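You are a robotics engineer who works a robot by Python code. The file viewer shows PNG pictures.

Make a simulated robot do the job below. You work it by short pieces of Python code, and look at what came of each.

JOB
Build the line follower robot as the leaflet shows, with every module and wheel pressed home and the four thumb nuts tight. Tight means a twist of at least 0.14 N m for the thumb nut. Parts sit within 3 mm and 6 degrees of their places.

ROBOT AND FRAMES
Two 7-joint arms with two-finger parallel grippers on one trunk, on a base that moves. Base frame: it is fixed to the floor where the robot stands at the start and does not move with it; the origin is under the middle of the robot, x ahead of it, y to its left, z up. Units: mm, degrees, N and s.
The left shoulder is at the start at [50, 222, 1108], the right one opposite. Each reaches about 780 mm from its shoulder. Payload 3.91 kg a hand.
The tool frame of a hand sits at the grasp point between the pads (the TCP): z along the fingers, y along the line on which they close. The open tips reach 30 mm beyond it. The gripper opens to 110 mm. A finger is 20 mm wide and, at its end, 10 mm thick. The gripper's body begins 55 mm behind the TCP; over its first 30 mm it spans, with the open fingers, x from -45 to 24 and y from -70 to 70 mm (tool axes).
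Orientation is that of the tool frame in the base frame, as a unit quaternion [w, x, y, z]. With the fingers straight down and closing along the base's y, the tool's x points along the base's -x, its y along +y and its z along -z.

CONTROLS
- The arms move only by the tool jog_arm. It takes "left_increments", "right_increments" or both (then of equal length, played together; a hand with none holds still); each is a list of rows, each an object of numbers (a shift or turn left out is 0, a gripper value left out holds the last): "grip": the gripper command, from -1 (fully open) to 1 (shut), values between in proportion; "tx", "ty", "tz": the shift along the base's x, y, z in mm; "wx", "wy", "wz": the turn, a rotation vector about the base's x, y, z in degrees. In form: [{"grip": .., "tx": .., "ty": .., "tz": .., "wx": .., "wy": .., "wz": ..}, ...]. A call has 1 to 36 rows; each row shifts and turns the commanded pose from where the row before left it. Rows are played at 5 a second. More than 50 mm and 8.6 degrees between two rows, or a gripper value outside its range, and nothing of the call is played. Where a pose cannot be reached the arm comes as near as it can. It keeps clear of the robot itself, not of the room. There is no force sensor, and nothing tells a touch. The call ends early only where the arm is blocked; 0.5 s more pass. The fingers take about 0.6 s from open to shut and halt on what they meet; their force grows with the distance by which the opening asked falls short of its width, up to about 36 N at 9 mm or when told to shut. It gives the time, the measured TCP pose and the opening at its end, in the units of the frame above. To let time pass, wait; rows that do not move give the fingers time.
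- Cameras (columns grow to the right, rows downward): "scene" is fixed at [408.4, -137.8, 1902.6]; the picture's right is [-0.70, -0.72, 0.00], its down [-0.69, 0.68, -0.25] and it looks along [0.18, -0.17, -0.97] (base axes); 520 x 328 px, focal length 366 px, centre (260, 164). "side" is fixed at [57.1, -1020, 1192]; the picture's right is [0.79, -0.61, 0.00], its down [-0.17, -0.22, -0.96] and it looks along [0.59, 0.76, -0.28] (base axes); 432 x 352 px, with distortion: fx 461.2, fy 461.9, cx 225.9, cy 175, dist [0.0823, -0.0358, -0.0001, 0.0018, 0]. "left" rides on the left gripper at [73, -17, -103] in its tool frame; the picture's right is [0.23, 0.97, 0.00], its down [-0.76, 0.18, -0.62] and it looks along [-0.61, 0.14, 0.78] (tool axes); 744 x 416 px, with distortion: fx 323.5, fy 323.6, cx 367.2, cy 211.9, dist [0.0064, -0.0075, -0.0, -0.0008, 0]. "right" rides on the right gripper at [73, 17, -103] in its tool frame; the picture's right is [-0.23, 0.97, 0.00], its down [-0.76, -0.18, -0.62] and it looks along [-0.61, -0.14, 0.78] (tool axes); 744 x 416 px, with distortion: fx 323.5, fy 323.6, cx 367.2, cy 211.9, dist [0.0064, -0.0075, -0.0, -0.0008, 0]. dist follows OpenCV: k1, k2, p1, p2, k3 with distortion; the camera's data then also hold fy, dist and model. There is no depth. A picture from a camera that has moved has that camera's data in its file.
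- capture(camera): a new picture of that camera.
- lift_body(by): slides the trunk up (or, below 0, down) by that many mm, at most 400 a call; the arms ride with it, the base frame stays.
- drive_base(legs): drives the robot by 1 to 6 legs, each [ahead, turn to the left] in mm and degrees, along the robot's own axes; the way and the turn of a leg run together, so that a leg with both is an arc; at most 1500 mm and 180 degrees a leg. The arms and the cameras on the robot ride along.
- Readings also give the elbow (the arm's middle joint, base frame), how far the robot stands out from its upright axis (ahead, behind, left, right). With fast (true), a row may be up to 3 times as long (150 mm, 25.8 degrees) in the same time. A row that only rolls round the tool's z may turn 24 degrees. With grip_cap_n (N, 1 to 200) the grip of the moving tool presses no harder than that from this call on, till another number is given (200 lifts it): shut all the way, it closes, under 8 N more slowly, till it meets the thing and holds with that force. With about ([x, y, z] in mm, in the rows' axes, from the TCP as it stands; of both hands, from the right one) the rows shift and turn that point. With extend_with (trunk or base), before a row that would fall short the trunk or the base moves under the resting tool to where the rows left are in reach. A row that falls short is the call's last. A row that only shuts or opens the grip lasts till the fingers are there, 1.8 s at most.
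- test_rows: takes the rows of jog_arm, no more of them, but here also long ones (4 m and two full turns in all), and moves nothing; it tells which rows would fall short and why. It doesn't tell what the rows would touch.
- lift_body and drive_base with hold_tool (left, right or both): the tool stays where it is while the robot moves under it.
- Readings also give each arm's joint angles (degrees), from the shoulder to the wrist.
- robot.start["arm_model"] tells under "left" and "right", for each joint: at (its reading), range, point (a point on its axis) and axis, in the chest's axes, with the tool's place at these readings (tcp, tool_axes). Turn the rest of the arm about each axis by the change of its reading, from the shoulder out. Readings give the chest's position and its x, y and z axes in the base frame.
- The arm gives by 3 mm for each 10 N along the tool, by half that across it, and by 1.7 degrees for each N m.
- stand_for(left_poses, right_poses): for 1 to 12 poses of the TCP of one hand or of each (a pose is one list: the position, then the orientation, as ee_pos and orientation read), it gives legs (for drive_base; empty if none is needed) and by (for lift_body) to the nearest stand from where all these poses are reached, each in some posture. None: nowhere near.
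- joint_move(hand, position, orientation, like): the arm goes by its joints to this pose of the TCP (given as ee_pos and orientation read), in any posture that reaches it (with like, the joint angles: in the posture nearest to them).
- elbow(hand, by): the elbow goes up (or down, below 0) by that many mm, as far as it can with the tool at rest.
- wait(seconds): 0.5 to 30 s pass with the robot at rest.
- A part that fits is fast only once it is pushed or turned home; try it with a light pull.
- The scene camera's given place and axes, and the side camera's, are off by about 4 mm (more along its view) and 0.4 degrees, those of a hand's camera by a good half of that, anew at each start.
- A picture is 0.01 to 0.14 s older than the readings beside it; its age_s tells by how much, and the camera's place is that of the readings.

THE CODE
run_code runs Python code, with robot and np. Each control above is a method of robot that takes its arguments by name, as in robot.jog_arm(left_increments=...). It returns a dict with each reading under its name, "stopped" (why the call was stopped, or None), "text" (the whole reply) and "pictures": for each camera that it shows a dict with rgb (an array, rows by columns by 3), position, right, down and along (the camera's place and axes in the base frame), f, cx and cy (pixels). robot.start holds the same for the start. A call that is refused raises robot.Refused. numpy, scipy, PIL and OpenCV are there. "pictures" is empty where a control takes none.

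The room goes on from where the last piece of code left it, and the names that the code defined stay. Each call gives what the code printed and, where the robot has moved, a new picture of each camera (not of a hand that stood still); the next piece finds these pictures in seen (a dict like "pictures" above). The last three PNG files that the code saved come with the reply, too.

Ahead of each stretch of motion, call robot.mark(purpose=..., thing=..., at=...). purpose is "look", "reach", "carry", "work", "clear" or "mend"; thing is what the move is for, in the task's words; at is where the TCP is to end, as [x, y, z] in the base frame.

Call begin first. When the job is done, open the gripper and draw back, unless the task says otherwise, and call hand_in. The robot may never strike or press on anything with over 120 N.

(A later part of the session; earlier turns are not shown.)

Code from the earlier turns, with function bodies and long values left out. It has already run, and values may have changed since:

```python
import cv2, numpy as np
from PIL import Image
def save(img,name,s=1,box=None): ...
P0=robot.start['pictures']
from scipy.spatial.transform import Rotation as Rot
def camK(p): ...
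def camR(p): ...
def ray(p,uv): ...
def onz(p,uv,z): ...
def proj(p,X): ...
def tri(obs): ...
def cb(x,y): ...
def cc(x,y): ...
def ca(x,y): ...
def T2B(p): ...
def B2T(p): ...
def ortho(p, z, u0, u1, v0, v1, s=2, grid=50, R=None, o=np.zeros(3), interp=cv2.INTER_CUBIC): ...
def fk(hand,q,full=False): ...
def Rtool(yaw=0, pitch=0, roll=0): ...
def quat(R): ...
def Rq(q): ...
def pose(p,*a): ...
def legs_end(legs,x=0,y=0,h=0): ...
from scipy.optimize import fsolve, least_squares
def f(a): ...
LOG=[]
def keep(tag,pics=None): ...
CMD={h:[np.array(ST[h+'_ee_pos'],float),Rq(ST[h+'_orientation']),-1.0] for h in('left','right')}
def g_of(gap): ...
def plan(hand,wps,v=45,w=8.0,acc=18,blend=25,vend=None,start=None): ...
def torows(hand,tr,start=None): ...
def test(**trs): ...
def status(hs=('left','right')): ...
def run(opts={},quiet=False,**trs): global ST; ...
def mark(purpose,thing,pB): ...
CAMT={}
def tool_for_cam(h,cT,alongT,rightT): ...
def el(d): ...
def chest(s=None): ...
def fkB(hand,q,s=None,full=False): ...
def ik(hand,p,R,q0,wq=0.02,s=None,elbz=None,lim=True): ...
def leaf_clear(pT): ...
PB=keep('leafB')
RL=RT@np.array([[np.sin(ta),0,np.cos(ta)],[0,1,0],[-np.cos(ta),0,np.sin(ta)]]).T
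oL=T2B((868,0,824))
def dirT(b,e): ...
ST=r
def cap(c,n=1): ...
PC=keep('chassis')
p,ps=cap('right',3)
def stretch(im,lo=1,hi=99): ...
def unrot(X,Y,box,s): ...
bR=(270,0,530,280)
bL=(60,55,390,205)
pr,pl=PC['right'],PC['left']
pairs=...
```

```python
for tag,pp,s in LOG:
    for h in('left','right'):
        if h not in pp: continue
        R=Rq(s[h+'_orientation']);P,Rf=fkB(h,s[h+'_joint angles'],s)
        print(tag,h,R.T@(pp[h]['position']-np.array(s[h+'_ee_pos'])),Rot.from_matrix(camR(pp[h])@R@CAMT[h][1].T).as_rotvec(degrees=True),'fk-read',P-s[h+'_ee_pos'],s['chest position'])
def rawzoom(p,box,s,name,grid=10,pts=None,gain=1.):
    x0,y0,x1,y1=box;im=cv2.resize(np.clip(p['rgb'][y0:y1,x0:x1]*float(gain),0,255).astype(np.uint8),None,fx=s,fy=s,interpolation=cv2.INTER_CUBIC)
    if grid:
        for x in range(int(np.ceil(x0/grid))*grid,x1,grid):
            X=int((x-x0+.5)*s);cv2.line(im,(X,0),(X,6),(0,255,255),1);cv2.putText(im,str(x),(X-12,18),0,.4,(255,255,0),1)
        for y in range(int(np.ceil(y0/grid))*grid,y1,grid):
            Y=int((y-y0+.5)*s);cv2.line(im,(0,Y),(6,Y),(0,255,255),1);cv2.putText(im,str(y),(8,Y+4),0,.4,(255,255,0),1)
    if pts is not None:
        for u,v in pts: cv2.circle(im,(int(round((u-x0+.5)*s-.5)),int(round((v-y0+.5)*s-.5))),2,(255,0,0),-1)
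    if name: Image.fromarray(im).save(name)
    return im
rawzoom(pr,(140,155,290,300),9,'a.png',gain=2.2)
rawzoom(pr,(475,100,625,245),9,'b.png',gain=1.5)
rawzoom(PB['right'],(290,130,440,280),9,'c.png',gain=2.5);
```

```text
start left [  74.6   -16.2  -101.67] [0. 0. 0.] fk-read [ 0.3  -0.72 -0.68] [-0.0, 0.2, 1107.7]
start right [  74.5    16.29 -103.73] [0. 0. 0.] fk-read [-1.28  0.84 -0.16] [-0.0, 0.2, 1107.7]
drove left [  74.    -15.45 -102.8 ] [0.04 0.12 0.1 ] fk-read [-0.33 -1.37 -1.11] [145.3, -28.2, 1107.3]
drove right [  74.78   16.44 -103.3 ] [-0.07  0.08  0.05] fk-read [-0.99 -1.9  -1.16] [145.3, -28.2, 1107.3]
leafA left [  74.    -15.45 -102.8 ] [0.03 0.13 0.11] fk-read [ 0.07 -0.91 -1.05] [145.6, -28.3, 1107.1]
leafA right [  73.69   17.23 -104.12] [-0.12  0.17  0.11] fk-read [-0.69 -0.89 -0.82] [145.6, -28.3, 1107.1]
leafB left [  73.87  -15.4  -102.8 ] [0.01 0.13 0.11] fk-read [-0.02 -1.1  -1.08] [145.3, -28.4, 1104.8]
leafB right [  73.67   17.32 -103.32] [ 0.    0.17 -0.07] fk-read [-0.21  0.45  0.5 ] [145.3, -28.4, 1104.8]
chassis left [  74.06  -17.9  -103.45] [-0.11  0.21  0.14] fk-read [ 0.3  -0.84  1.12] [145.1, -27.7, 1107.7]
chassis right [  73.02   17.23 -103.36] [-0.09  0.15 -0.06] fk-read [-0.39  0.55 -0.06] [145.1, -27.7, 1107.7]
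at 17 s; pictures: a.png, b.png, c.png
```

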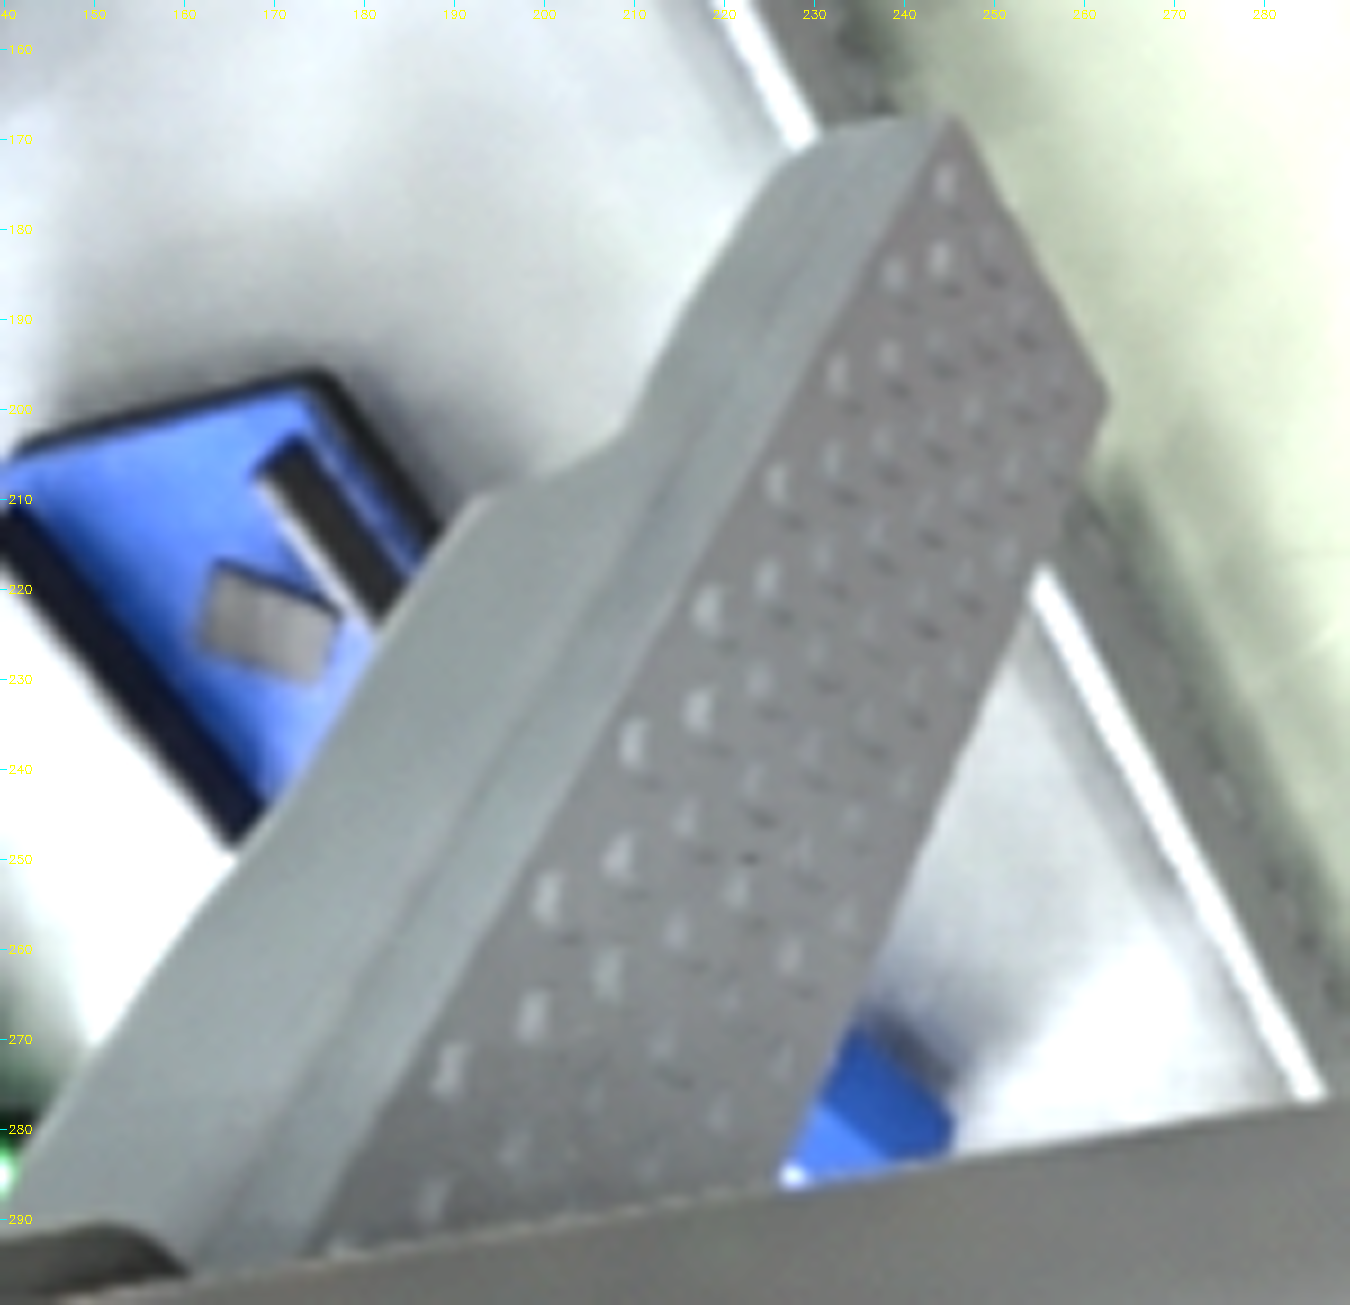

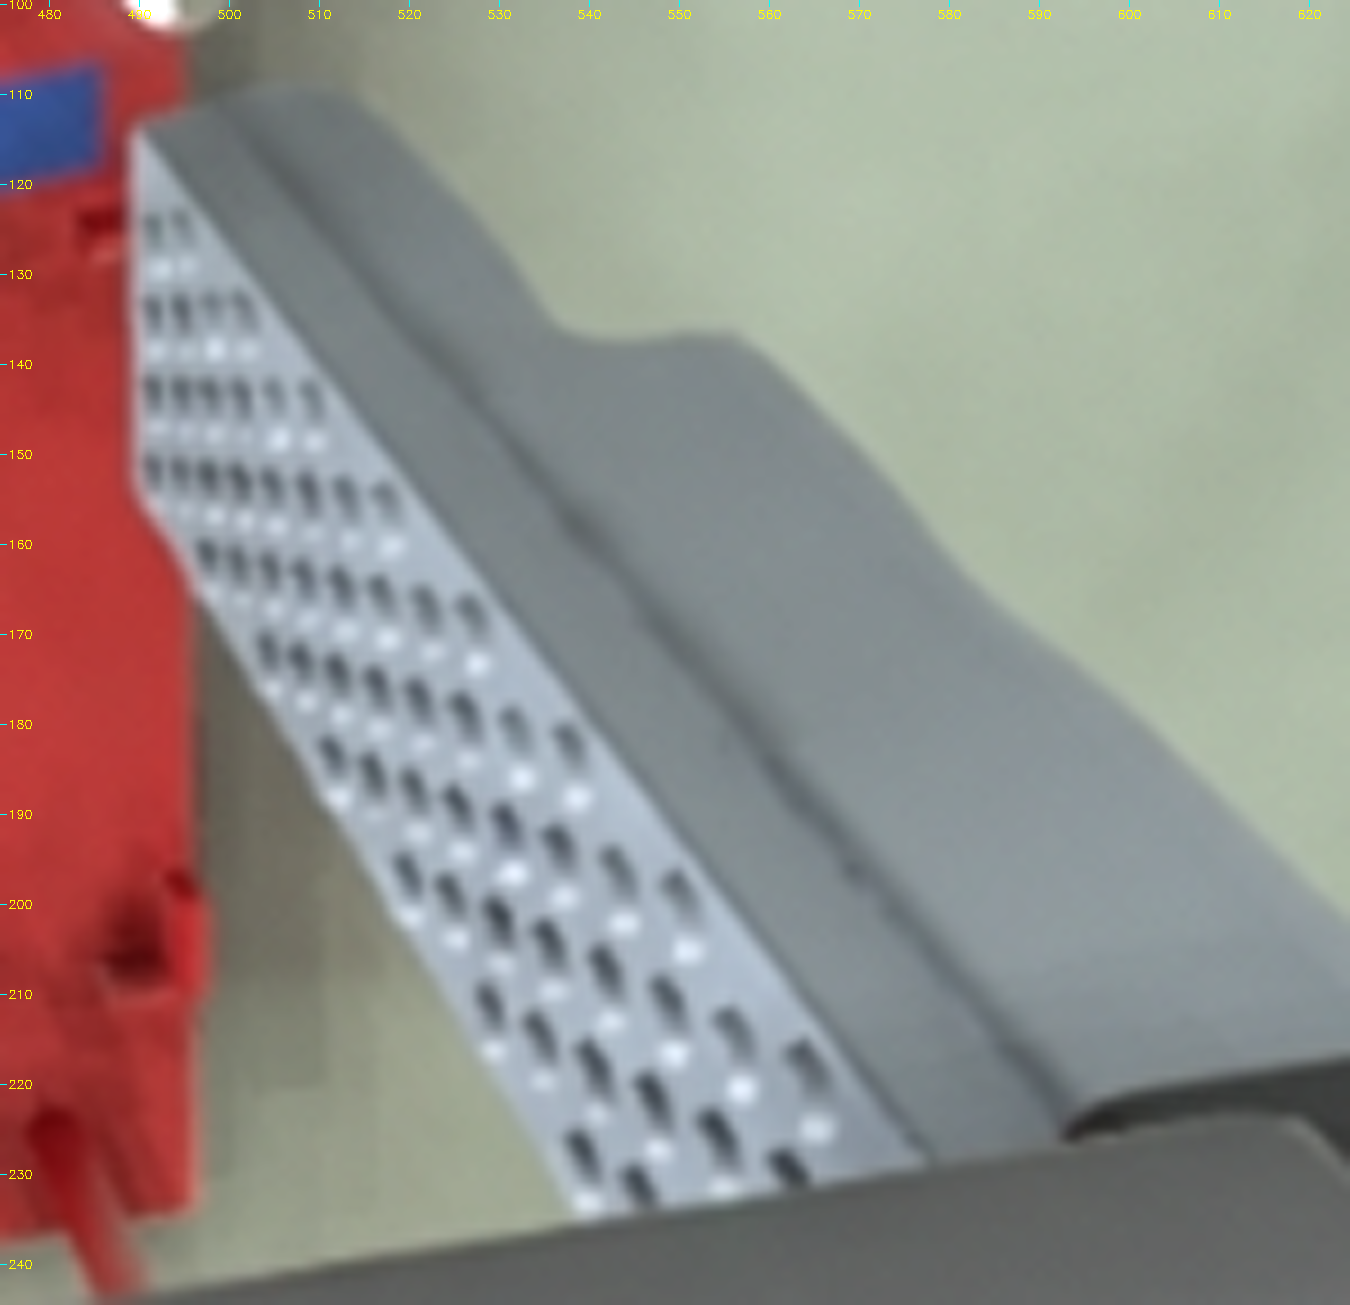

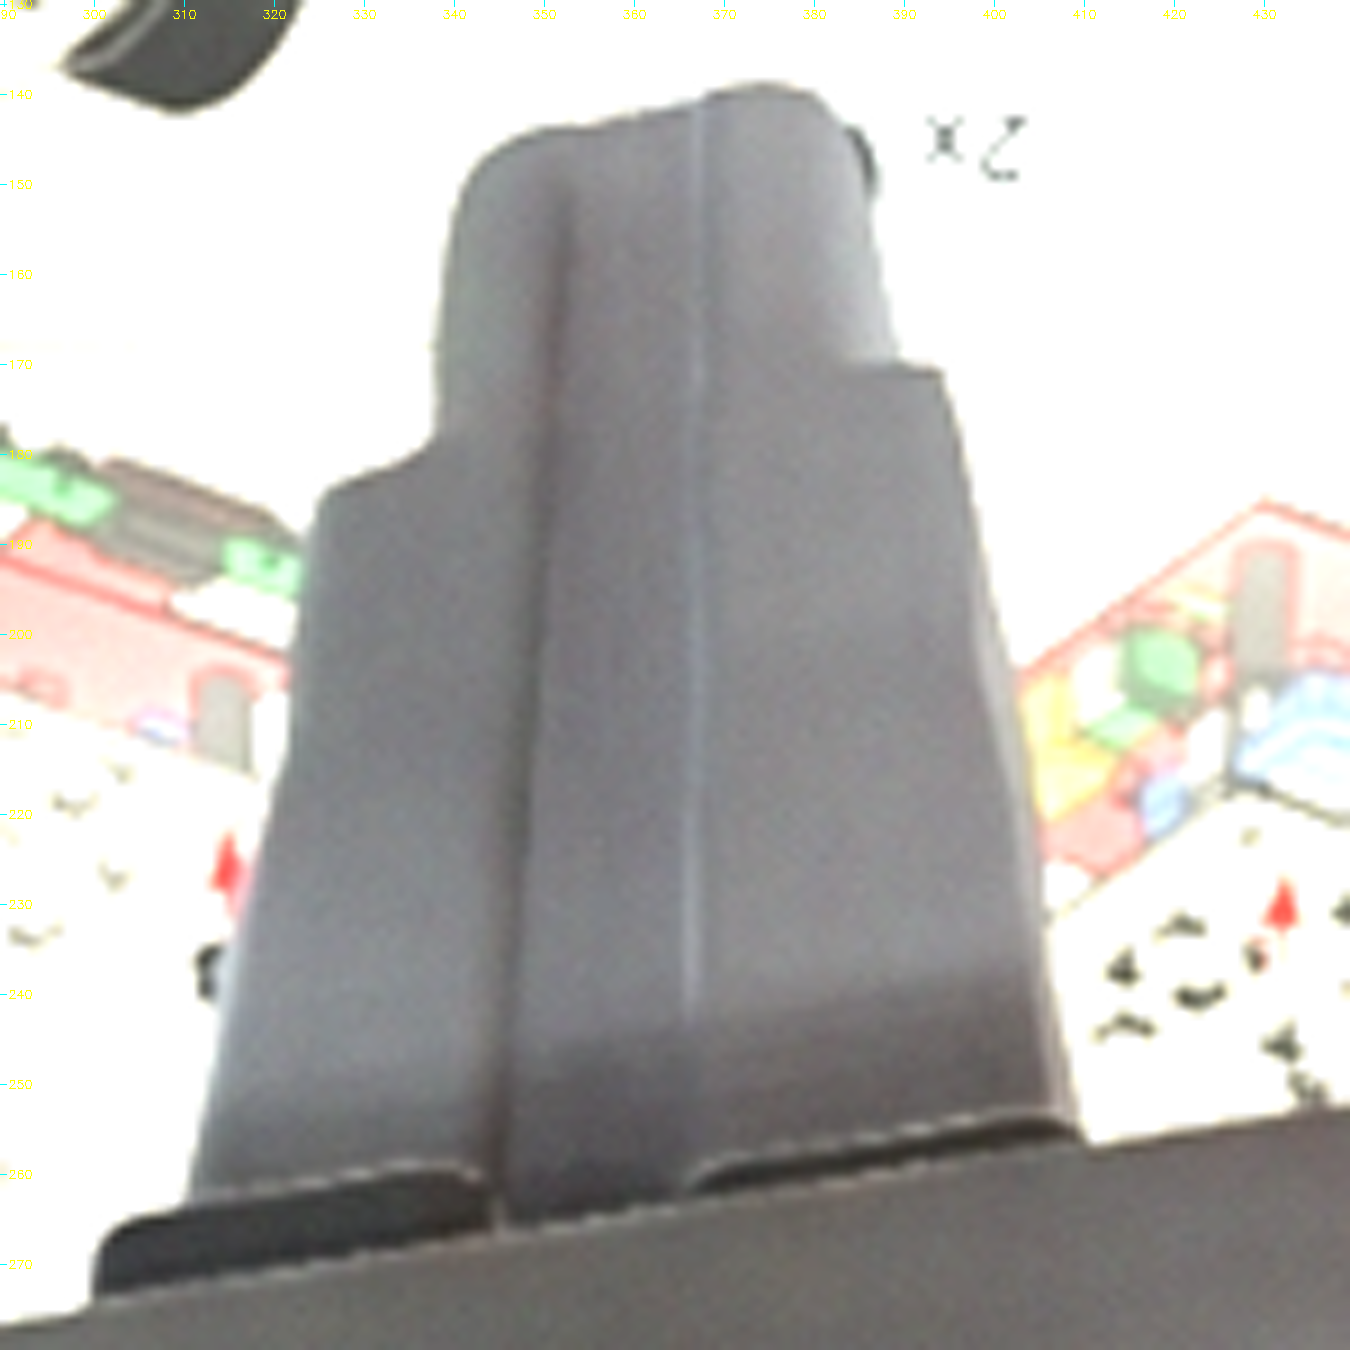

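```python
INTR={k:pr[k] for k in('f','fy','cx','cy','dist')}
def mkcam(pos,Rc,rgb=None,intr=INTR):
    d=dict(intr);d.update(position=np.array(pos,float),right=Rc[0],down=Rc[1],along=Rc[2],rgb=rgb);return d
NOM={}
for h,sg in(('left',-1),('right',1)):
    Rs=Rot.from_matrix([camR(pp[h])@Rq(s[h+'_orientation']) for tag,pp,s in LOG if h in pp]).mean().as_matrix()
    NOM[h]=(np.array([73.4,17*sg,-103.2]),Rs)
def he(h,x): return NOM[h][0]+x[:3],NOM[h][1]@Rot.from_rotvec(x[3:6],degrees=True).as_matrix().T
FING={'right':dict(gap=110.0,pts=[((1,-1),(244.7,167.0)),((-1,-1),(262.9,199.0)),((1,1),(489.2,113.5)),((-1,1),(489.0,154.5))],
                   lines=[((1,-1),(174,293)),((-1,-1),(225.5,286)),((1,1),(578,228.5)),((-1,1),(538.3,235))])}
def fres(h,x,w,zt):
    c=mkcam(*he(h,x));F=FING[h];e=[]
    for (sx,sy),uv in F['pts']: e+=list(proj(c,(sx*w,sy*F['gap']/2,zt))-uv)
    for (sx,sy),uv in F['lines']:
        a,b=proj(c,[(sx*w,sy*F['gap']/2,zt),(sx*w,sy*F['gap']/2,-30)]);d=(b-a)/np.linalg.norm(b-a);e.append(d[0]*(uv[1]-a[1])-d[1]*(uv[0]-a[0]))
    return np.array(e)
print(fres('right',np.zeros(6),10,30))
o=least_squares(lambda x:np.r_[fres('right',x,x[6],x[7])/.4,x[:3]/2.2,x[3:6]/.25,(x[6]-10)/.5,(x[7]-30)/.5],np.r_[np.zeros(6),10,30]);print(o.x,o.fun*.4)
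rawzoom(P0['left'],(100,105,260,255),8,'a.png',gain=2)
rawzoom(P0['left'],(455,160,615,310),8,'b.png',gain=1.8);
```

```text
[ 4.47 -1.77  3.95 -0.43 -0.73  0.29 -0.54  0.28  3.35  5.04 -2.19 -1.27]
[-1.48 -0.09  2.81 -0.24 -0.06 -0.04  9.61 29.85] [ 0.23 -0.36 -0.3   0.3  -0.07  0.39  0.02 -0.36 -0.51  0.69 -0.37  0.48 -0.27 -0.02  0.51 -0.39 -0.1  -0.07 -0.31 -0.12]
at 17 s; pictures: a.png, b.png
```

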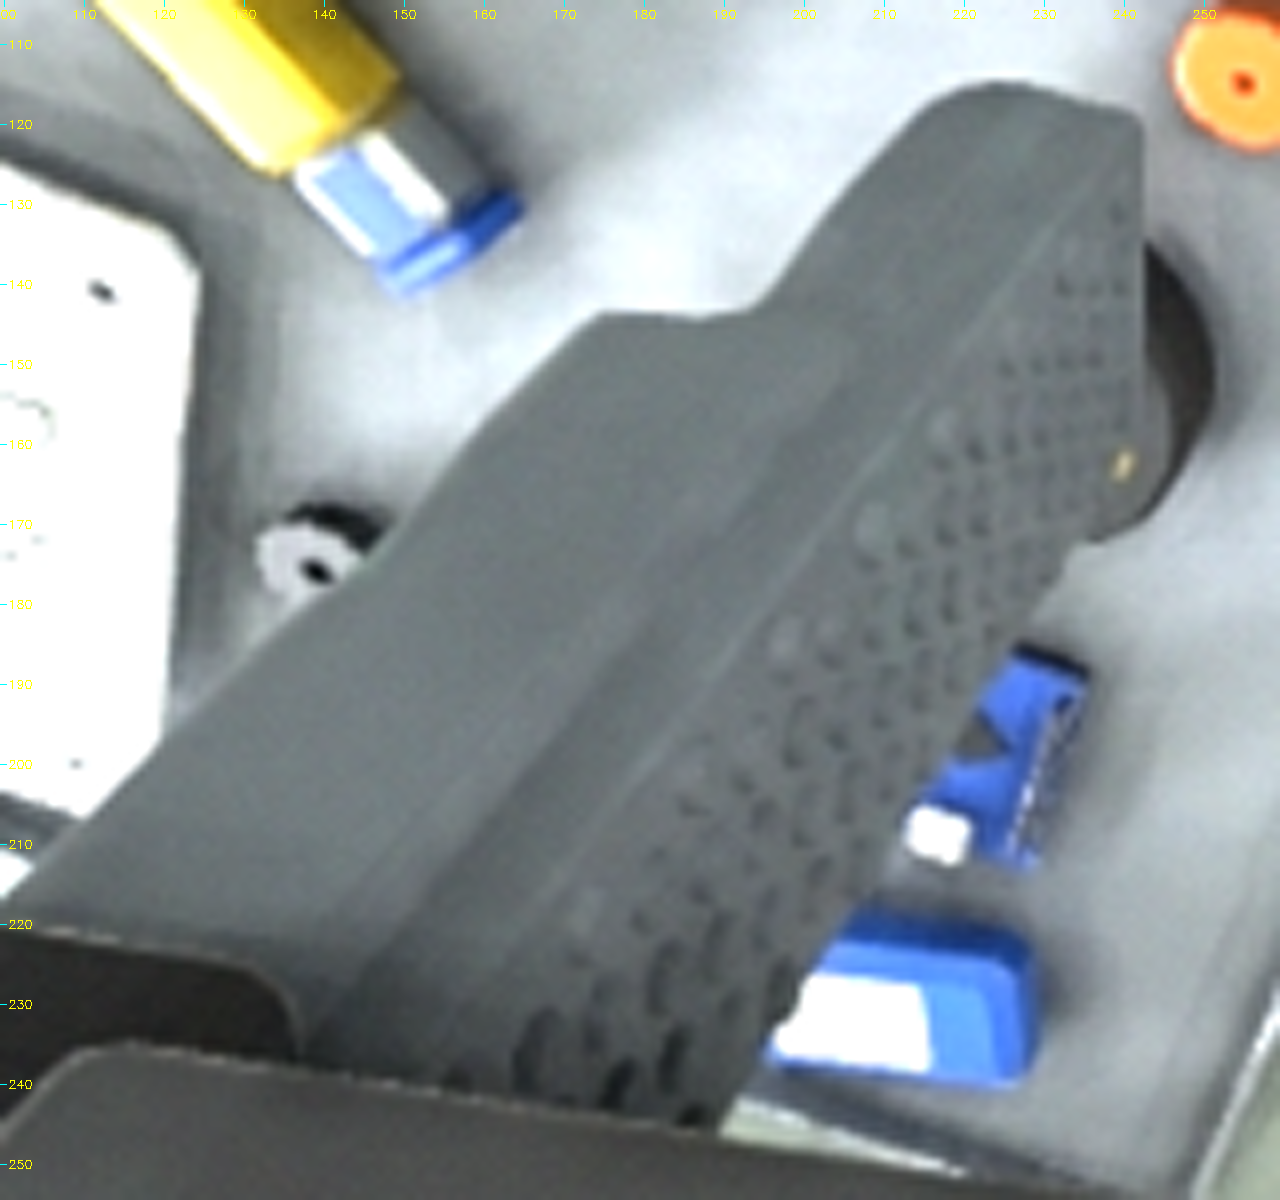

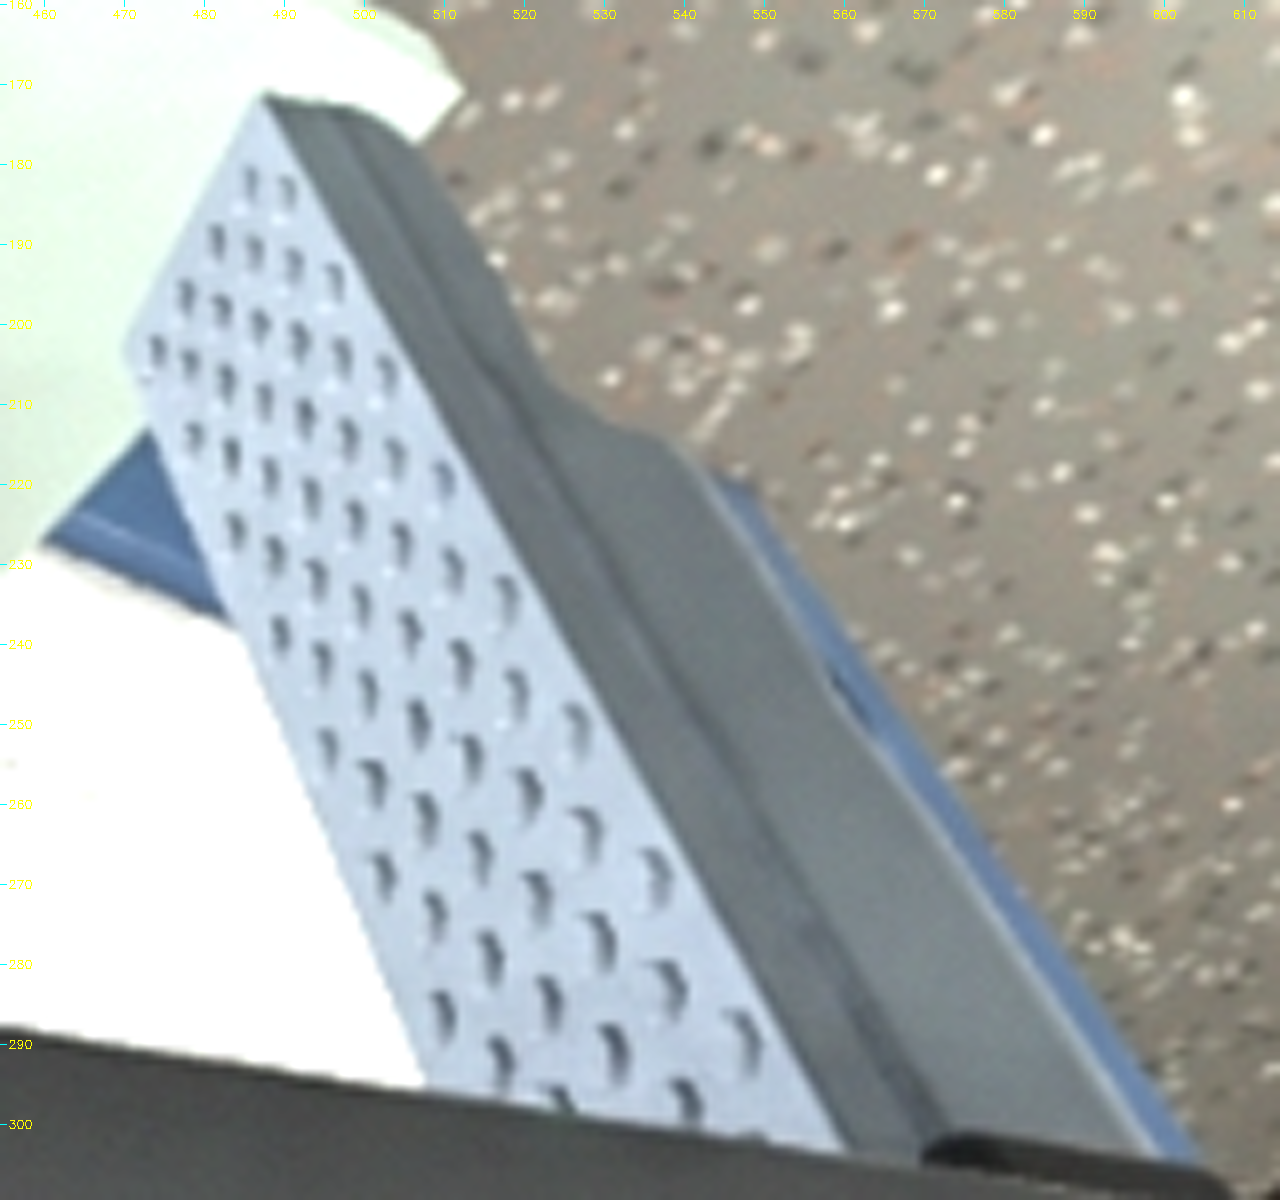

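```python
FING['left']=dict(gap=110.0,pts=[((1,-1),(242.3,119.0)),((-1,-1),(242.5,160.2)),((1,1),(487.2,171.0)),((-1,1),(469.8,202.7))],
                   lines=[((1,-1),(162.5,220)),((-1,-1),(189.3,246)),((1,1),(560.3,303.5)),((-1,1),(508,295.5))])
HX={}
for h in('left','right'):
    o=least_squares(lambda x:np.r_[fres(h,x,x[6],x[7])/.4,x[:3]/2.2,x[3:6]/.25,(x[6]-10)/.5,(x[7]-30)/.5],np.r_[np.zeros(6),10,30]);print(h,o.x,o.fun[:12]*.4);HX[h]=o.x[:6]
VIEW={}
def toolpose(h,p,s):
    R1=Rq(s[h+'_orientation']);R2=camR(p).T@NOM[h][1]
    R=Rot.from_matrix([R1,R2]).mean().as_matrix()
    return (np.array(s[h+'_ee_pos'])+p['position']-R@NOM[h][0])/2,R
def addview(name,h,p,s=None):
    s=ST if s is None else s
    if h in NOM: P,R=toolpose(h,p,s);VIEW[name]=dict(h=h,P=P,R=R,rgb=p['rgb'],d=np.zeros(6),gap=s[h+'_finger_gap'],cmd=list(CMD[h]))
    else: VIEW[name]=dict(h=h,P=np.array(p['position']),R=camR(p).T,rgb=p['rgb'],d=np.zeros(6),intr={k:p[k] for k in('f','fy','cx','cy','dist') if k in p})
    return name
def vtool(n,d=None):
    V=VIEW[n];d=V['d'] if d is None else d
    return V['P']+d[:3],Rot.from_rotvec(d[3:],degrees=True).as_matrix()@V['R']
def vcam(n,d=None,hx=None):
    V=VIEW[n];P,R=vtool(n,d)
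    if V['h'] in NOM:
        t,Rc=he(V['h'],HX[V['h']] if hx is None else hx);return mkcam(P+R@t,Rc@R.T,V['rgb'])
    return mkcam(P,R.T,V['rgb'],V['intr'])
lg={t:(pp,s) for t,pp,s in LOG}
for n,t,h in[('sc','start','scene'),('sd','start','side'),('L0','start','left'),('R0','start','right'),('L1','drove','left'),('R1','drove','right'),('RA','leafA','right'),('RB','leafB','right'),('RC','chassis','right'),('LC','chassis','left')]:
    addview(n,h,lg[t][0][h],lg[t][1])
b1=(0,0,540,280);r1=lambda x,y:unrot(x,y,b1,3);l0=lambda x,y:((x+.5)/2-.5,(y+.5)/2-.5)
init={'buz':(r1(256,646),l0(511,230)),'nutA':(r1(535,736),l0(371,177)),'nutB':(r1(791,322),l0(278,352)),'sp1':(r1(729,719),l0(263,180)),'sp2':(r1(896,792),l0(178,142)),
'dFL':(r1(874,459),l0(225,282)),'dFR':(r1(1190,571),l0(56,216)),'dRR':(r1(1184,291),l0(70,349)),'green':(r1(97,210),l0(644,438))}
PT={}
for k,(a,b) in init.items():
    X,e=tri([(vcam('R1'),a),(vcam('L0'),b)]);PT[k]=X;print(k,B2T(X),e)
for k,(a,b) in pairs.items():
    X,e=tri([(vcam('RC'),unrot(*a,bR,5)),(vcam('LC'),unrot(*b,bL,5))]);PT[k]=X;print(k,B2T(X),e)
```

```text
left [-0.31  1.42  3.83  0.23  0.31  0.43  9.71 29.8 ] [-0.28  0.14  0.08 -0.66  0.01 -0.49  0.    0.71  0.66 -0.49  0.36 -0.52]
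right [-1.48 -0.09  2.81 -0.24 -0.06 -0.04  9.61 29.85] [ 0.23 -0.36 -0.3   0.3  -0.07  0.39  0.02 -0.36 -0.51  0.69 -0.37  0.48]
buz [549.43 -62.33 838.65] [array([-0.4, -2.1]), array([0.4, 1.4])]
nutA [ 558.87 -149.43  834.66] [array([-1. , -3.1]), array([1., 2.])]
nutB [ 715.87 -187.09  846.75] [array([-0.5, -2.4]), array([0.4, 1.8])]
sp1 [ 578.58 -198.13  857.27] [array([-1.7, -3.6]), array([1.5, 2.3])]
sp2 [ 578.42 -243.34  856.07] [array([-2.6, -4.3]), array([2.3, 2.7])]
dFL [ 676.55 -225.17  841.57] [array([-1.3, -3.2]), array([1.1, 2.4])]
dFR [ 676.95 -324.07  840.03] [array([-3.3, -4.1]), array([2.7, 2.9])]
dRR [ 770.94 -312.77  859.5 ] [array([-1.2, -3.3]), array([0.8, 2.5])]
green [664.71  79.84 847.96] [array([-0.1, -1.2]), array([-0. ,  0.9])]
FL [632.03 196.7  839.79] [array([0.1, 0.6]), array([-0.6, -0.3])]
FR [631.36  72.51 838.54] [array([-0.6, -1.6]), array([1.4, 0.4])]
RL [776.01 196.85 839.15] [array([-0.4, -0.7]), array([0.5, 0.5])]
RR [776.74  72.15 837.98] [array([-0.2, -0.5]), array([0.3, 0.2])]
blue [671.56 184.64 839.25] [array([-0.3, -0.8]), array([0.8, 0.5])]
postFL [647.98 184.   885.27] [array([-0.2, -0.5]), array([0.4, 0.2])]
at 17 s; pictures: none, as the robot has not moved
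```

```python
OBS={}  # (point,view)->uv
for k,(a,b) in init.items(): OBS[k,'R1']=np.array(a);OBS[k,'L0']=np.array(b)
for k,(a,b) in pairs.items():
    if k!='postFL': OBS[k,'RC']=np.array(unrot(*a,bR,5));OBS[k,'LC']=np.array(unrot(*b,bL,5))
def add(v,f,d):
    for k,xy in d.items(): OBS[k,v]=np.array(f(*xy))
add('sc',cb,{'buz':(637,780),'dFL':(769,457),'dFR':(910,380),'dRR':(815,228),'dRL':(676,300),'green':(315,725),'blue':(158,811),'FL':(170,886),'FR':(365,772),'RR':(253,562),'pin1':(1084,442),'pin2':(609,651)})
add('sd',cc,{'dFL':(482,692),'dFR':(579,776),'pin1':(453,812),'pin2':(265,563)})
add('sd',lambda x,y:(145+(x+.5)/12-.5,150+(y+.5)/12-.5),{'FL':(232,328),'FR':(404,483),'RR':(1046,396),'RL':(832,258)})
add('L0',l0,{'dRL':(218,400),'blue':(750,481),'FL':(785,451),'FR':(650,398),'RR':(588,512)})
add('R0',l0,{'nutA':(936,464),'sp2':(796,506),'pin1':(574,525)})
add('R1',r1,{'pin2':(414,431)})
add('L1',lambda x,y:unrot(x,y,(0,0,340,280),4),{'FL':(111,640),'FR':(436,960),'RR':(692,636),'RL':(375,398),'blue':(221,595),'green':(478,827)})
add('RC',lambda x,y:unrot(x,y,bR,5),{'green':(1005,664)})
add('RC',lambda x,y:(x,y),{'buz':(24,8),'nutB':(66,258),'pin2':(49,146),'dFL':(17,227)})
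add('LC',lambda x,y:unrot(x,y,bL,5),{'pin2':(1349,133),'pin1':(1538,48)})
# leaflet frame corners: k<row line><col line>
A_=lambda x,y:unrot(x,y,(350,0,700,240),4.5);A2=lambda x,y:unrot(x,y,(10,0,360,240),4.5)
B_=lambda x,y:unrot(x,y,(350,0,720,260),4.5);B2=lambda x,y:unrot(x,y,(0,0,370,260),4.5)
add('RA',A_,{'k10':(53,696),'k11':(798,699),'k12':(1557,699)});add('RA',A2,{'k13':(787,699),'k14':(1534,697)})
add('RB',B_,{'k20':(183,405),'k21':(896,405),'k30':(23,1100),'k31':(812,1108)});add('RB',B2,{'k23':(766,406),'k24':(1484,406),'k33':(861,1109),'k34':(1654,1100),'k32':(46,1109)})
def dark_centroid(im,uv,r=3.5,sign=-1):
    g=im.astype(float).mean(2)*sign;uv=np.array(uv,float)
    for _ in range(6):
        x0,y0=int(uv[0]-r-1),int(uv[1]-r-1);n=int(2*r+4);Y,X=np.mgrid[max(y0,0):y0+n,max(x0,0):x0+n];w=g[Y,X];m=np.hypot(X-uv[0],Y-uv[1])<=r
        w=np.clip(w-(np.median(w[m])*.7+w[m].max()*.3),0,None)*m;uv=np.array([(w*X).sum(),(w*Y).sum()])/w.sum()
    return uv
def sheet(items,name,r=10,s=7,cols=10):
    T=[]
    for lab,im,uv in items:
        M=np.array([[s,0,(r-uv[0])*s],[0,s,(r-uv[1])*s]],float);t=cv2.warpAffine(im,M,(2*r*s,2*r*s),flags=cv2.INTER_CUBIC);t=stretch(t,.5,99.5).copy()
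        cv2.drawMarker(t,(r*s,r*s),(0,255,255),cv2.MARKER_CROSS,12,1);cv2.putText(t,lab,(2,12),0,.45,(255,0,255),1);T.append(t)
    while len(T)%cols: T.append(T[0]*0)
    Image.fromarray(np.vstack([np.hstack(T[i:i+cols]) for i in range(0,len(T),cols)])).save(name)
for (k,v) in list(OBS):
    if k in('buz','nutA','nutB','sp1','sp2','dFL','dFR','dRR','dRL'): OBS[k,v]=dark_centroid(VIEW[v]['rgb'],OBS[k,v],2.5 if v in('sc','sd') or k=='buz' else 3.2)
sheet([(k+' '+v,VIEW[v]['rgb'],uv) for (k,v),uv in OBS.items()],'a.png',cols=11)
```

```text
at 17 s; pictures: a.png
```

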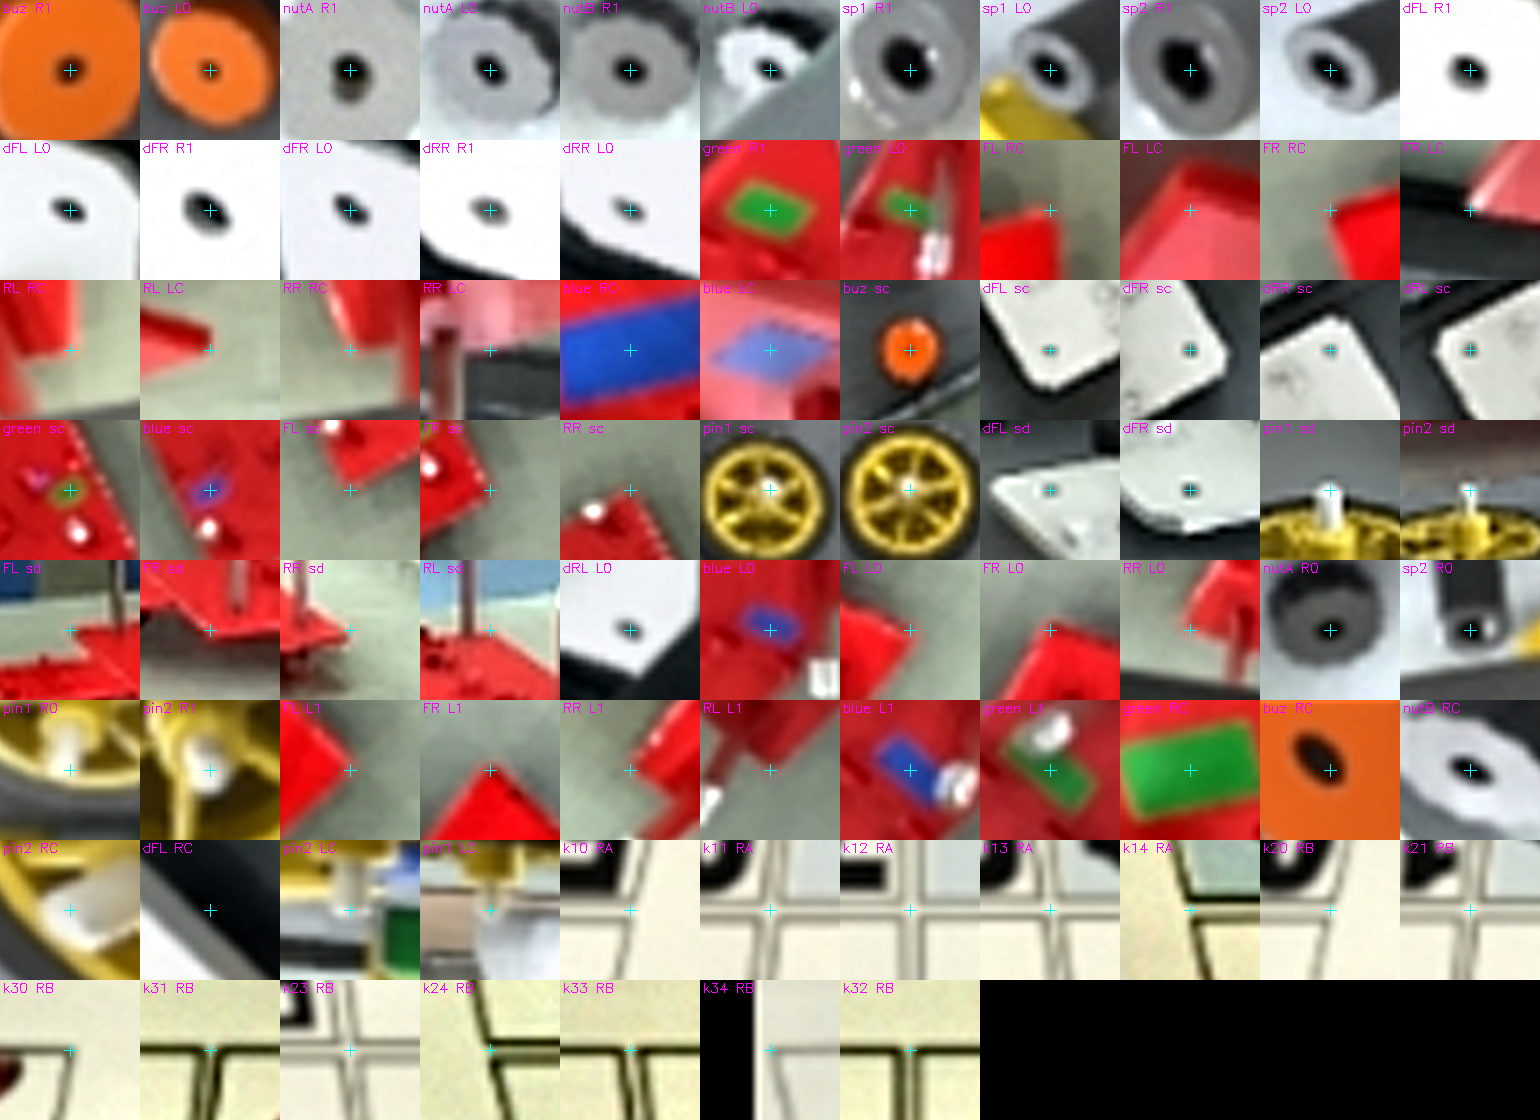

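```python
for k in[('dFL','RC'),('RL','L1'),('pin1','LC')]: OBS.pop(k,None)
OBS['buz','RC']=dark_centroid(VIEW['RC']['rgb'],OBS['buz','RC']+(-1.5,-1.5),5.5)
OBS['pin2','RC']=OBS['pin2','RC']+(-.5,1.3)
OBS['RR','LC']=OBS['RR','LC']+(1,0)
def fproj(pos,Rc,X,intr):
    Xc=(np.atleast_2d(X)-pos)@Rc.T;x=Xc[:,0]/Xc[:,2];y=Xc[:,1]/Xc[:,2];d=intr.get('dist',np.zeros(5));r2=x*x+y*y;k=1+d[0]*r2+d[1]*r2*r2
    return np.c_[intr['f']*(x*k+2*d[2]*x*y+d[3]*(r2+2*x*x))+intr['cx'],intr.get('fy',intr['f'])*(y*k+d[2]*(r2+2*y*y)+2*d[3]*x*y)+intr['cy']]
def proj(p,X):
    X=np.array(X,float);uv=fproj(p['position'],np.array([p['right'],p['down'],p['along']]),X,p);return uv[0] if X.ndim==1 else uv
def fres2(h,x,w,zt,dg,sp=0):
    c=mkcam(*he(h,x));F=FING[h];e=[];g=F['gap']/2+dg
    for (sx,sy),uv in F['pts']: e+=list(proj(c,(sx*w,sy*g,zt))-uv)
    for (sx,sy),uv in F['lines']:
        a,b=proj(c,[(sx*w,sy*g,zt),(sx*w,sy*(g+sp),-30)]);d=(b-a)/np.linalg.norm(b-a);e.append(d[0]*(uv[1]-a[1])-d[1]*(uv[0]-a[0]))
    return np.array(e)
def leafpt(k,lp):
    i,j=int(k[1]),int(k[2]);R=Rot.from_rotvec(lp[3:6],degrees=True).as_matrix()@RL
    return oL+lp[:3]+R@np.array([lp[6]*(3-i)+(lp[8] if i==3 else 0),282-lp[7]*j+(-lp[8] if j==0 else lp[8] if j==4 else 0),0])
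def BA(fing=True,verbose=True):
    global LP,FP,BO
    cnt={}
    for k,v in OBS: cnt[k]=cnt.get(k,0)+1
    ks=[k for k in cnt if cnt[k]>1 and k[0]!='k'];vs=sorted({v for k,v in OBS})
    for k in ks:
        if k not in PT: PT[k]=tri([(vcam(v),OBS[k,v]) for kk,v in OBS if kk==k])[0]
    x0=np.r_[HX['left'],HX['right'],FP,LP,BO,np.concatenate([VIEW[v]['d'] for v in vs]),np.concatenate([PT[k] for k in ks])]
    byv={v:[(k,OBS[k,v]) for k,vv in OBS if vv==v and(k in ks or k[0]=='k')] for v in vs}
    def res(x,out=False):
        hx={'left':x[:6],'right':x[6:12]};fp=x[12:16];lp=x[16:25];bo=x[25:28];D=x[28:28+6*len(vs)].reshape(-1,6);X=dict(zip(ks,x[28+6*len(vs):].reshape(-1,3)))
        e=[];rep={}
        for v,d in zip(vs,D):
            h=VIEW[v]['h'];c=vcam(v,d,hx.get(h));W=np.array([leafpt(k,lp) if k[0]=='k' else X[k] for k,_ in byv[v]])
            if v in('L0','R0'): W=Rot.from_euler('z',bo[2],degrees=True).apply(W)+[bo[0],bo[1],0]
            r=proj(c,W)-np.array([uv for _,uv in byv[v]]);rep[v]={k:r[i].round(1) for i,(k,_) in enumerate(byv[v])}
            e+=[r.ravel()/.4,d/([.45]*3+[.07]*3 if h in NOM else [5]*3+[.4]*3)]
        for h in hx:
            e.append(hx[h]/([2.2]*3+[.25]*3))
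            if fing: e.append(fres2(h,hx[h],*fp)/.4)
        e+=[(fp-[10,30,0,0])/[.5,1,1.5,1.5],(lp-[0,0,0,0,0,0,89,100,.7])/[20,20,20,3,3,3,5,5,.3],bo/[3,3,.3]]
        return rep if out else np.concatenate(e)
    o=least_squares(res,x0,loss='soft_l1',f_scale=1.5);x=o.x
    HX['left'],HX['right']=x[:6],x[6:12];FP=x[12:16];LP=x[16:25];BO=x[25:28]
    for i,v in enumerate(vs): VIEW[v]['d']=x[28+6*i:34+6*i]
    for k,X in zip(ks,x[28+6*len(vs):].reshape(-1,3)): PT[k]=X
    sd_=np.sqrt(np.diag(np.linalg.pinv(o.jac.T@o.jac)))
    print('cost',o.cost,len(o.fun),len(x));print('HX',HX,'sd',sd_[:12]);print('FP',FP,'LP',LP,'BO',BO)
    if verbose:
        for v in vs: print(v,VIEW[v]['d'],{k:r for k,r in res(x,True)[v].items() if np.abs(r).max()>.8})
        for k in ks: print(k,B2T(PT[k]))
FP=np.array([10,30,0,0.]);LP=np.array([0,0,0,0,0,0,89,100,.7]);BO=np.zeros(3)
BA()
items=[]
for v in('LC','L1','sc','RA','RB'):
    for i in range(4):
        for j in range(5):
            k='k%d%d'%(i,j);uv=proj(vcam(v),leafpt(k,LP));H,W=VIEW[v]['rgb'].shape[:2]
            if (k,v) not in OBS and 5<uv[0]<W-5 and 5<uv[1]<H-5 and v!='sc': items.append((k+' '+v,VIEW[v]['rgb'],uv))
sheet(items,'a.png',cols=11)
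```

```text
cost 62.215807009234325 274 139
HX {'left': array([ 1.06, -0.12,  2.65, -0.07,  0.06,  0.03]), 'right': array([-0.57,  1.06,  1.08, -0.02, -0.02,  0.21])} sd [0.6  0.31 0.88 0.07 0.11 0.09 0.58 0.31 0.89 0.09 0.11 0.08]
FP [ 9.78 29.88  0.76  0.21] LP [  1.6   -0.93   4.62   0.17   0.62  -0.25  88.46 101.48   0.66] BO [-0.04 -0.19 -0.04]
L0 [ 0.26 -0.16  0.08 -0.02 -0.02  0.03] {'FL': array([0.5, 1.7]), 'RR': array([-1.2, -0.3])}
L1 [-0.21  0.05 -0.17  0.01  0.04  0.03] {}
LC [ 0.03 -0.04  0.32 -0.02 -0.02  0.02] {'RR': array([-1.6,  0. ])}
R0 [-0.26  0.16 -0.21  0.01  0.04  0.01] {}
R1 [ 0.09 -0.44  0.02 -0.02  0.   -0.04] {}
RA [ 0.01 -0.37 -0.04 -0.02  0.   -0.03] {}
RB [-0.01  0.37  0.04 -0.   -0.    0.04] {}
RC [ 0.09  0.43  0.   -0.02 -0.01 -0.04] {}
sc [ 0.31 -1.47 -5.06 -0.19  0.15 -0.23] {}
sd [-0.28 -0.46  0.99 -0.02  0.32 -0.31] {}
buz [551.44 -61.46 837.35]
nutA [ 559.83 -149.1   835.31]
nutB [ 727.62 -188.98  835.  ]
sp1 [ 580.42 -197.54  857.11]
sp2 [ 579.61 -243.07  857.09]
dFL [ 682.45 -226.89  835.26]
dFR [ 681.48 -326.49  835.68]
dRR [ 797.84 -327.78  835.32]
green [670.93  85.26 841.26]
FL [631.53 197.36 840.94]
FR [631.18  73.   840.24]
RL [776.6  197.12 839.76]
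RR [777.02  72.49 839.69]
blue [671.43 185.02 840.3 ]
dRL [ 798.75 -227.82  835.06]
pin1 [ 591.82 -387.05  864.49]
pin2 [622.45 -83.08 863.51]
at 17 s; pictures: a.png
```

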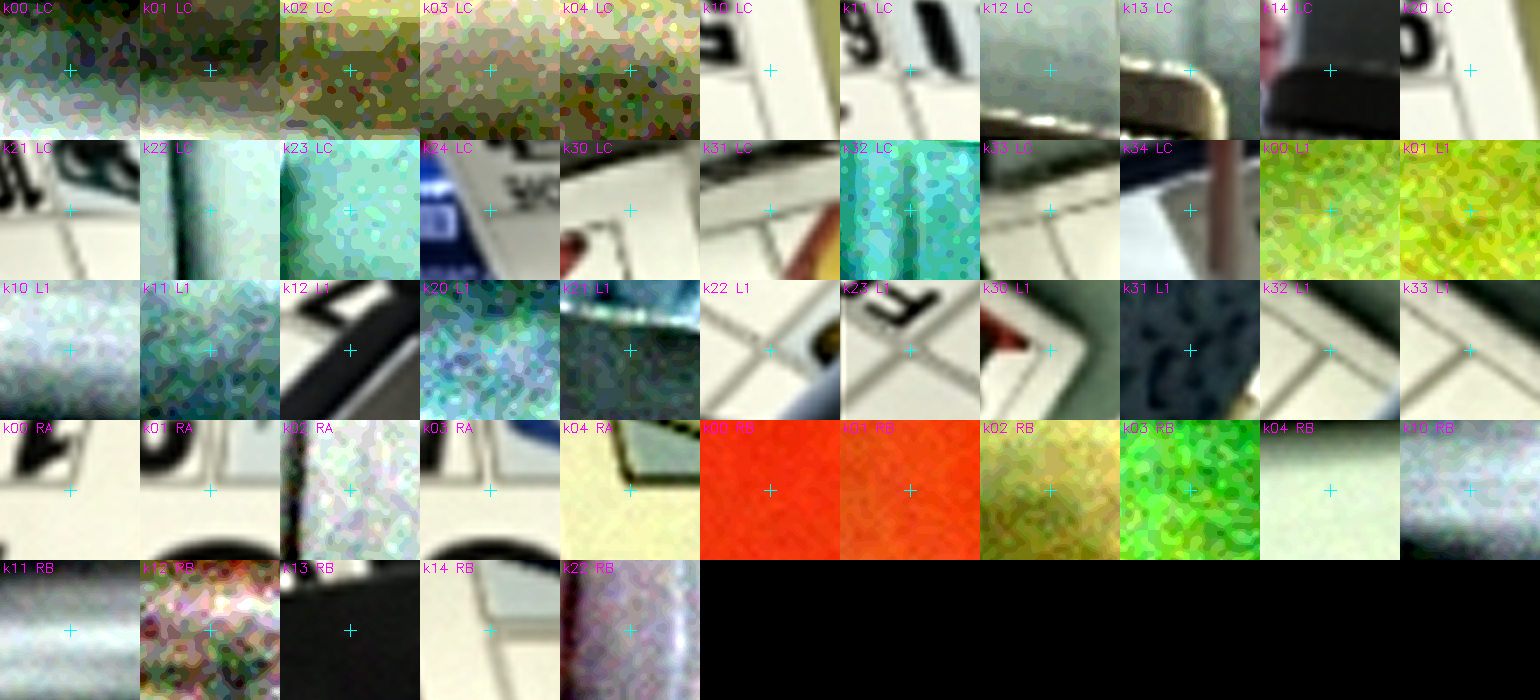

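```python
for (k,v),d in {('k10','LC'):(-3.3,.4),('k11','LC'):(-1.6,.4),('k20','LC'):(-2.9,.4),('k21','LC'):(-1.1,.9),('k30','LC'):(-2,2.1),('k31','LC'):(-1,1.7),('k33','LC'):(-.4,1.1),('k22','L1'):(-1.1,-.4),('k23','L1'):(-.7,-.3),('k32','L1'):(-1.1,0),('k33','L1'):(-.7,0),('k14','RB'):(.3,-.3)}.items():
    OBS[k,v]=proj(vcam(v),leafpt(k,LP))+d
for k in[('FL','L0'),('RR','L0'),('RR','LC')]: OBS.pop(k)
BA()
save(np.rot90(PC['left']['rgb'][120:200,120:290],2).copy(),'a.png',9)
save(P0['side']['rgb'],'b.png',8,(220,195,420,320))
```

```text
cost 53.6061267626215 292 139
HX {'left': array([ 0.99, -0.26,  2.37, -0.07,  0.12, -0.04]), 'right': array([-0.49,  1.09,  1.03,  0.  , -0.04,  0.21])} sd [0.47 0.25 0.62 0.06 0.09 0.07 0.47 0.28 0.61 0.08 0.1  0.07]
FP [ 9.79 29.85  0.81  0.2 ] LP [  0.69  -2.24   5.94   0.15   0.6   -0.27  87.93 100.89   0.72] BO [-0.14 -0.08 -0.06]
L0 [ 0.25 -0.22  0.03 -0.05 -0.02  0.03] {}
L1 [-0.19  0.12 -0.16  0.01  0.05  0.06] {}
LC [-0.05  0.21  0.46 -0.02 -0.01  0.04] {}
R0 [-0.24  0.22 -0.2   0.02  0.04  0.02] {}
R1 [ 0.08 -0.34 -0.03 -0.02  0.01 -0.01] {}
RA [-0.12 -0.65 -0.42 -0.02  0.01 -0.05] {}
RB [ 0.27  0.02  0.35 -0.02 -0.03  0.02] {}
RC [ 0.    0.58  0.04 -0.01 -0.   -0.04] {}
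sc [ 0.54 -1.41 -5.14 -0.19  0.17 -0.19] {}
sd [ 0.55  0.34  0.65 -0.05  0.25 -0.25] {}
buz [551.37 -61.45 837.47]
nutA [ 559.8  -149.08  835.72]
nutB [ 727.54 -188.77  835.28]
sp1 [ 580.36 -197.42  857.62]
sp2 [ 579.62 -242.93  857.54]
dFL [ 682.33 -226.65  835.71]
dFR [ 681.42 -326.13  836.2 ]
dRR [ 798.   -327.51  835.47]
green [670.81  85.36 841.31]
FL [631.34 197.54 841.19]
FR [631.07  73.07 840.38]
RL [776.56 197.34 839.74]
RR [775.65  72.45 840.95]
blue [671.25 185.13 840.39]
dRL [ 798.68 -227.45  835.24]
pin1 [ 591.85 -386.84  864.94]
pin2 [622.42 -83.   863.69]
at 17 s; pictures: a.png, b.png
```

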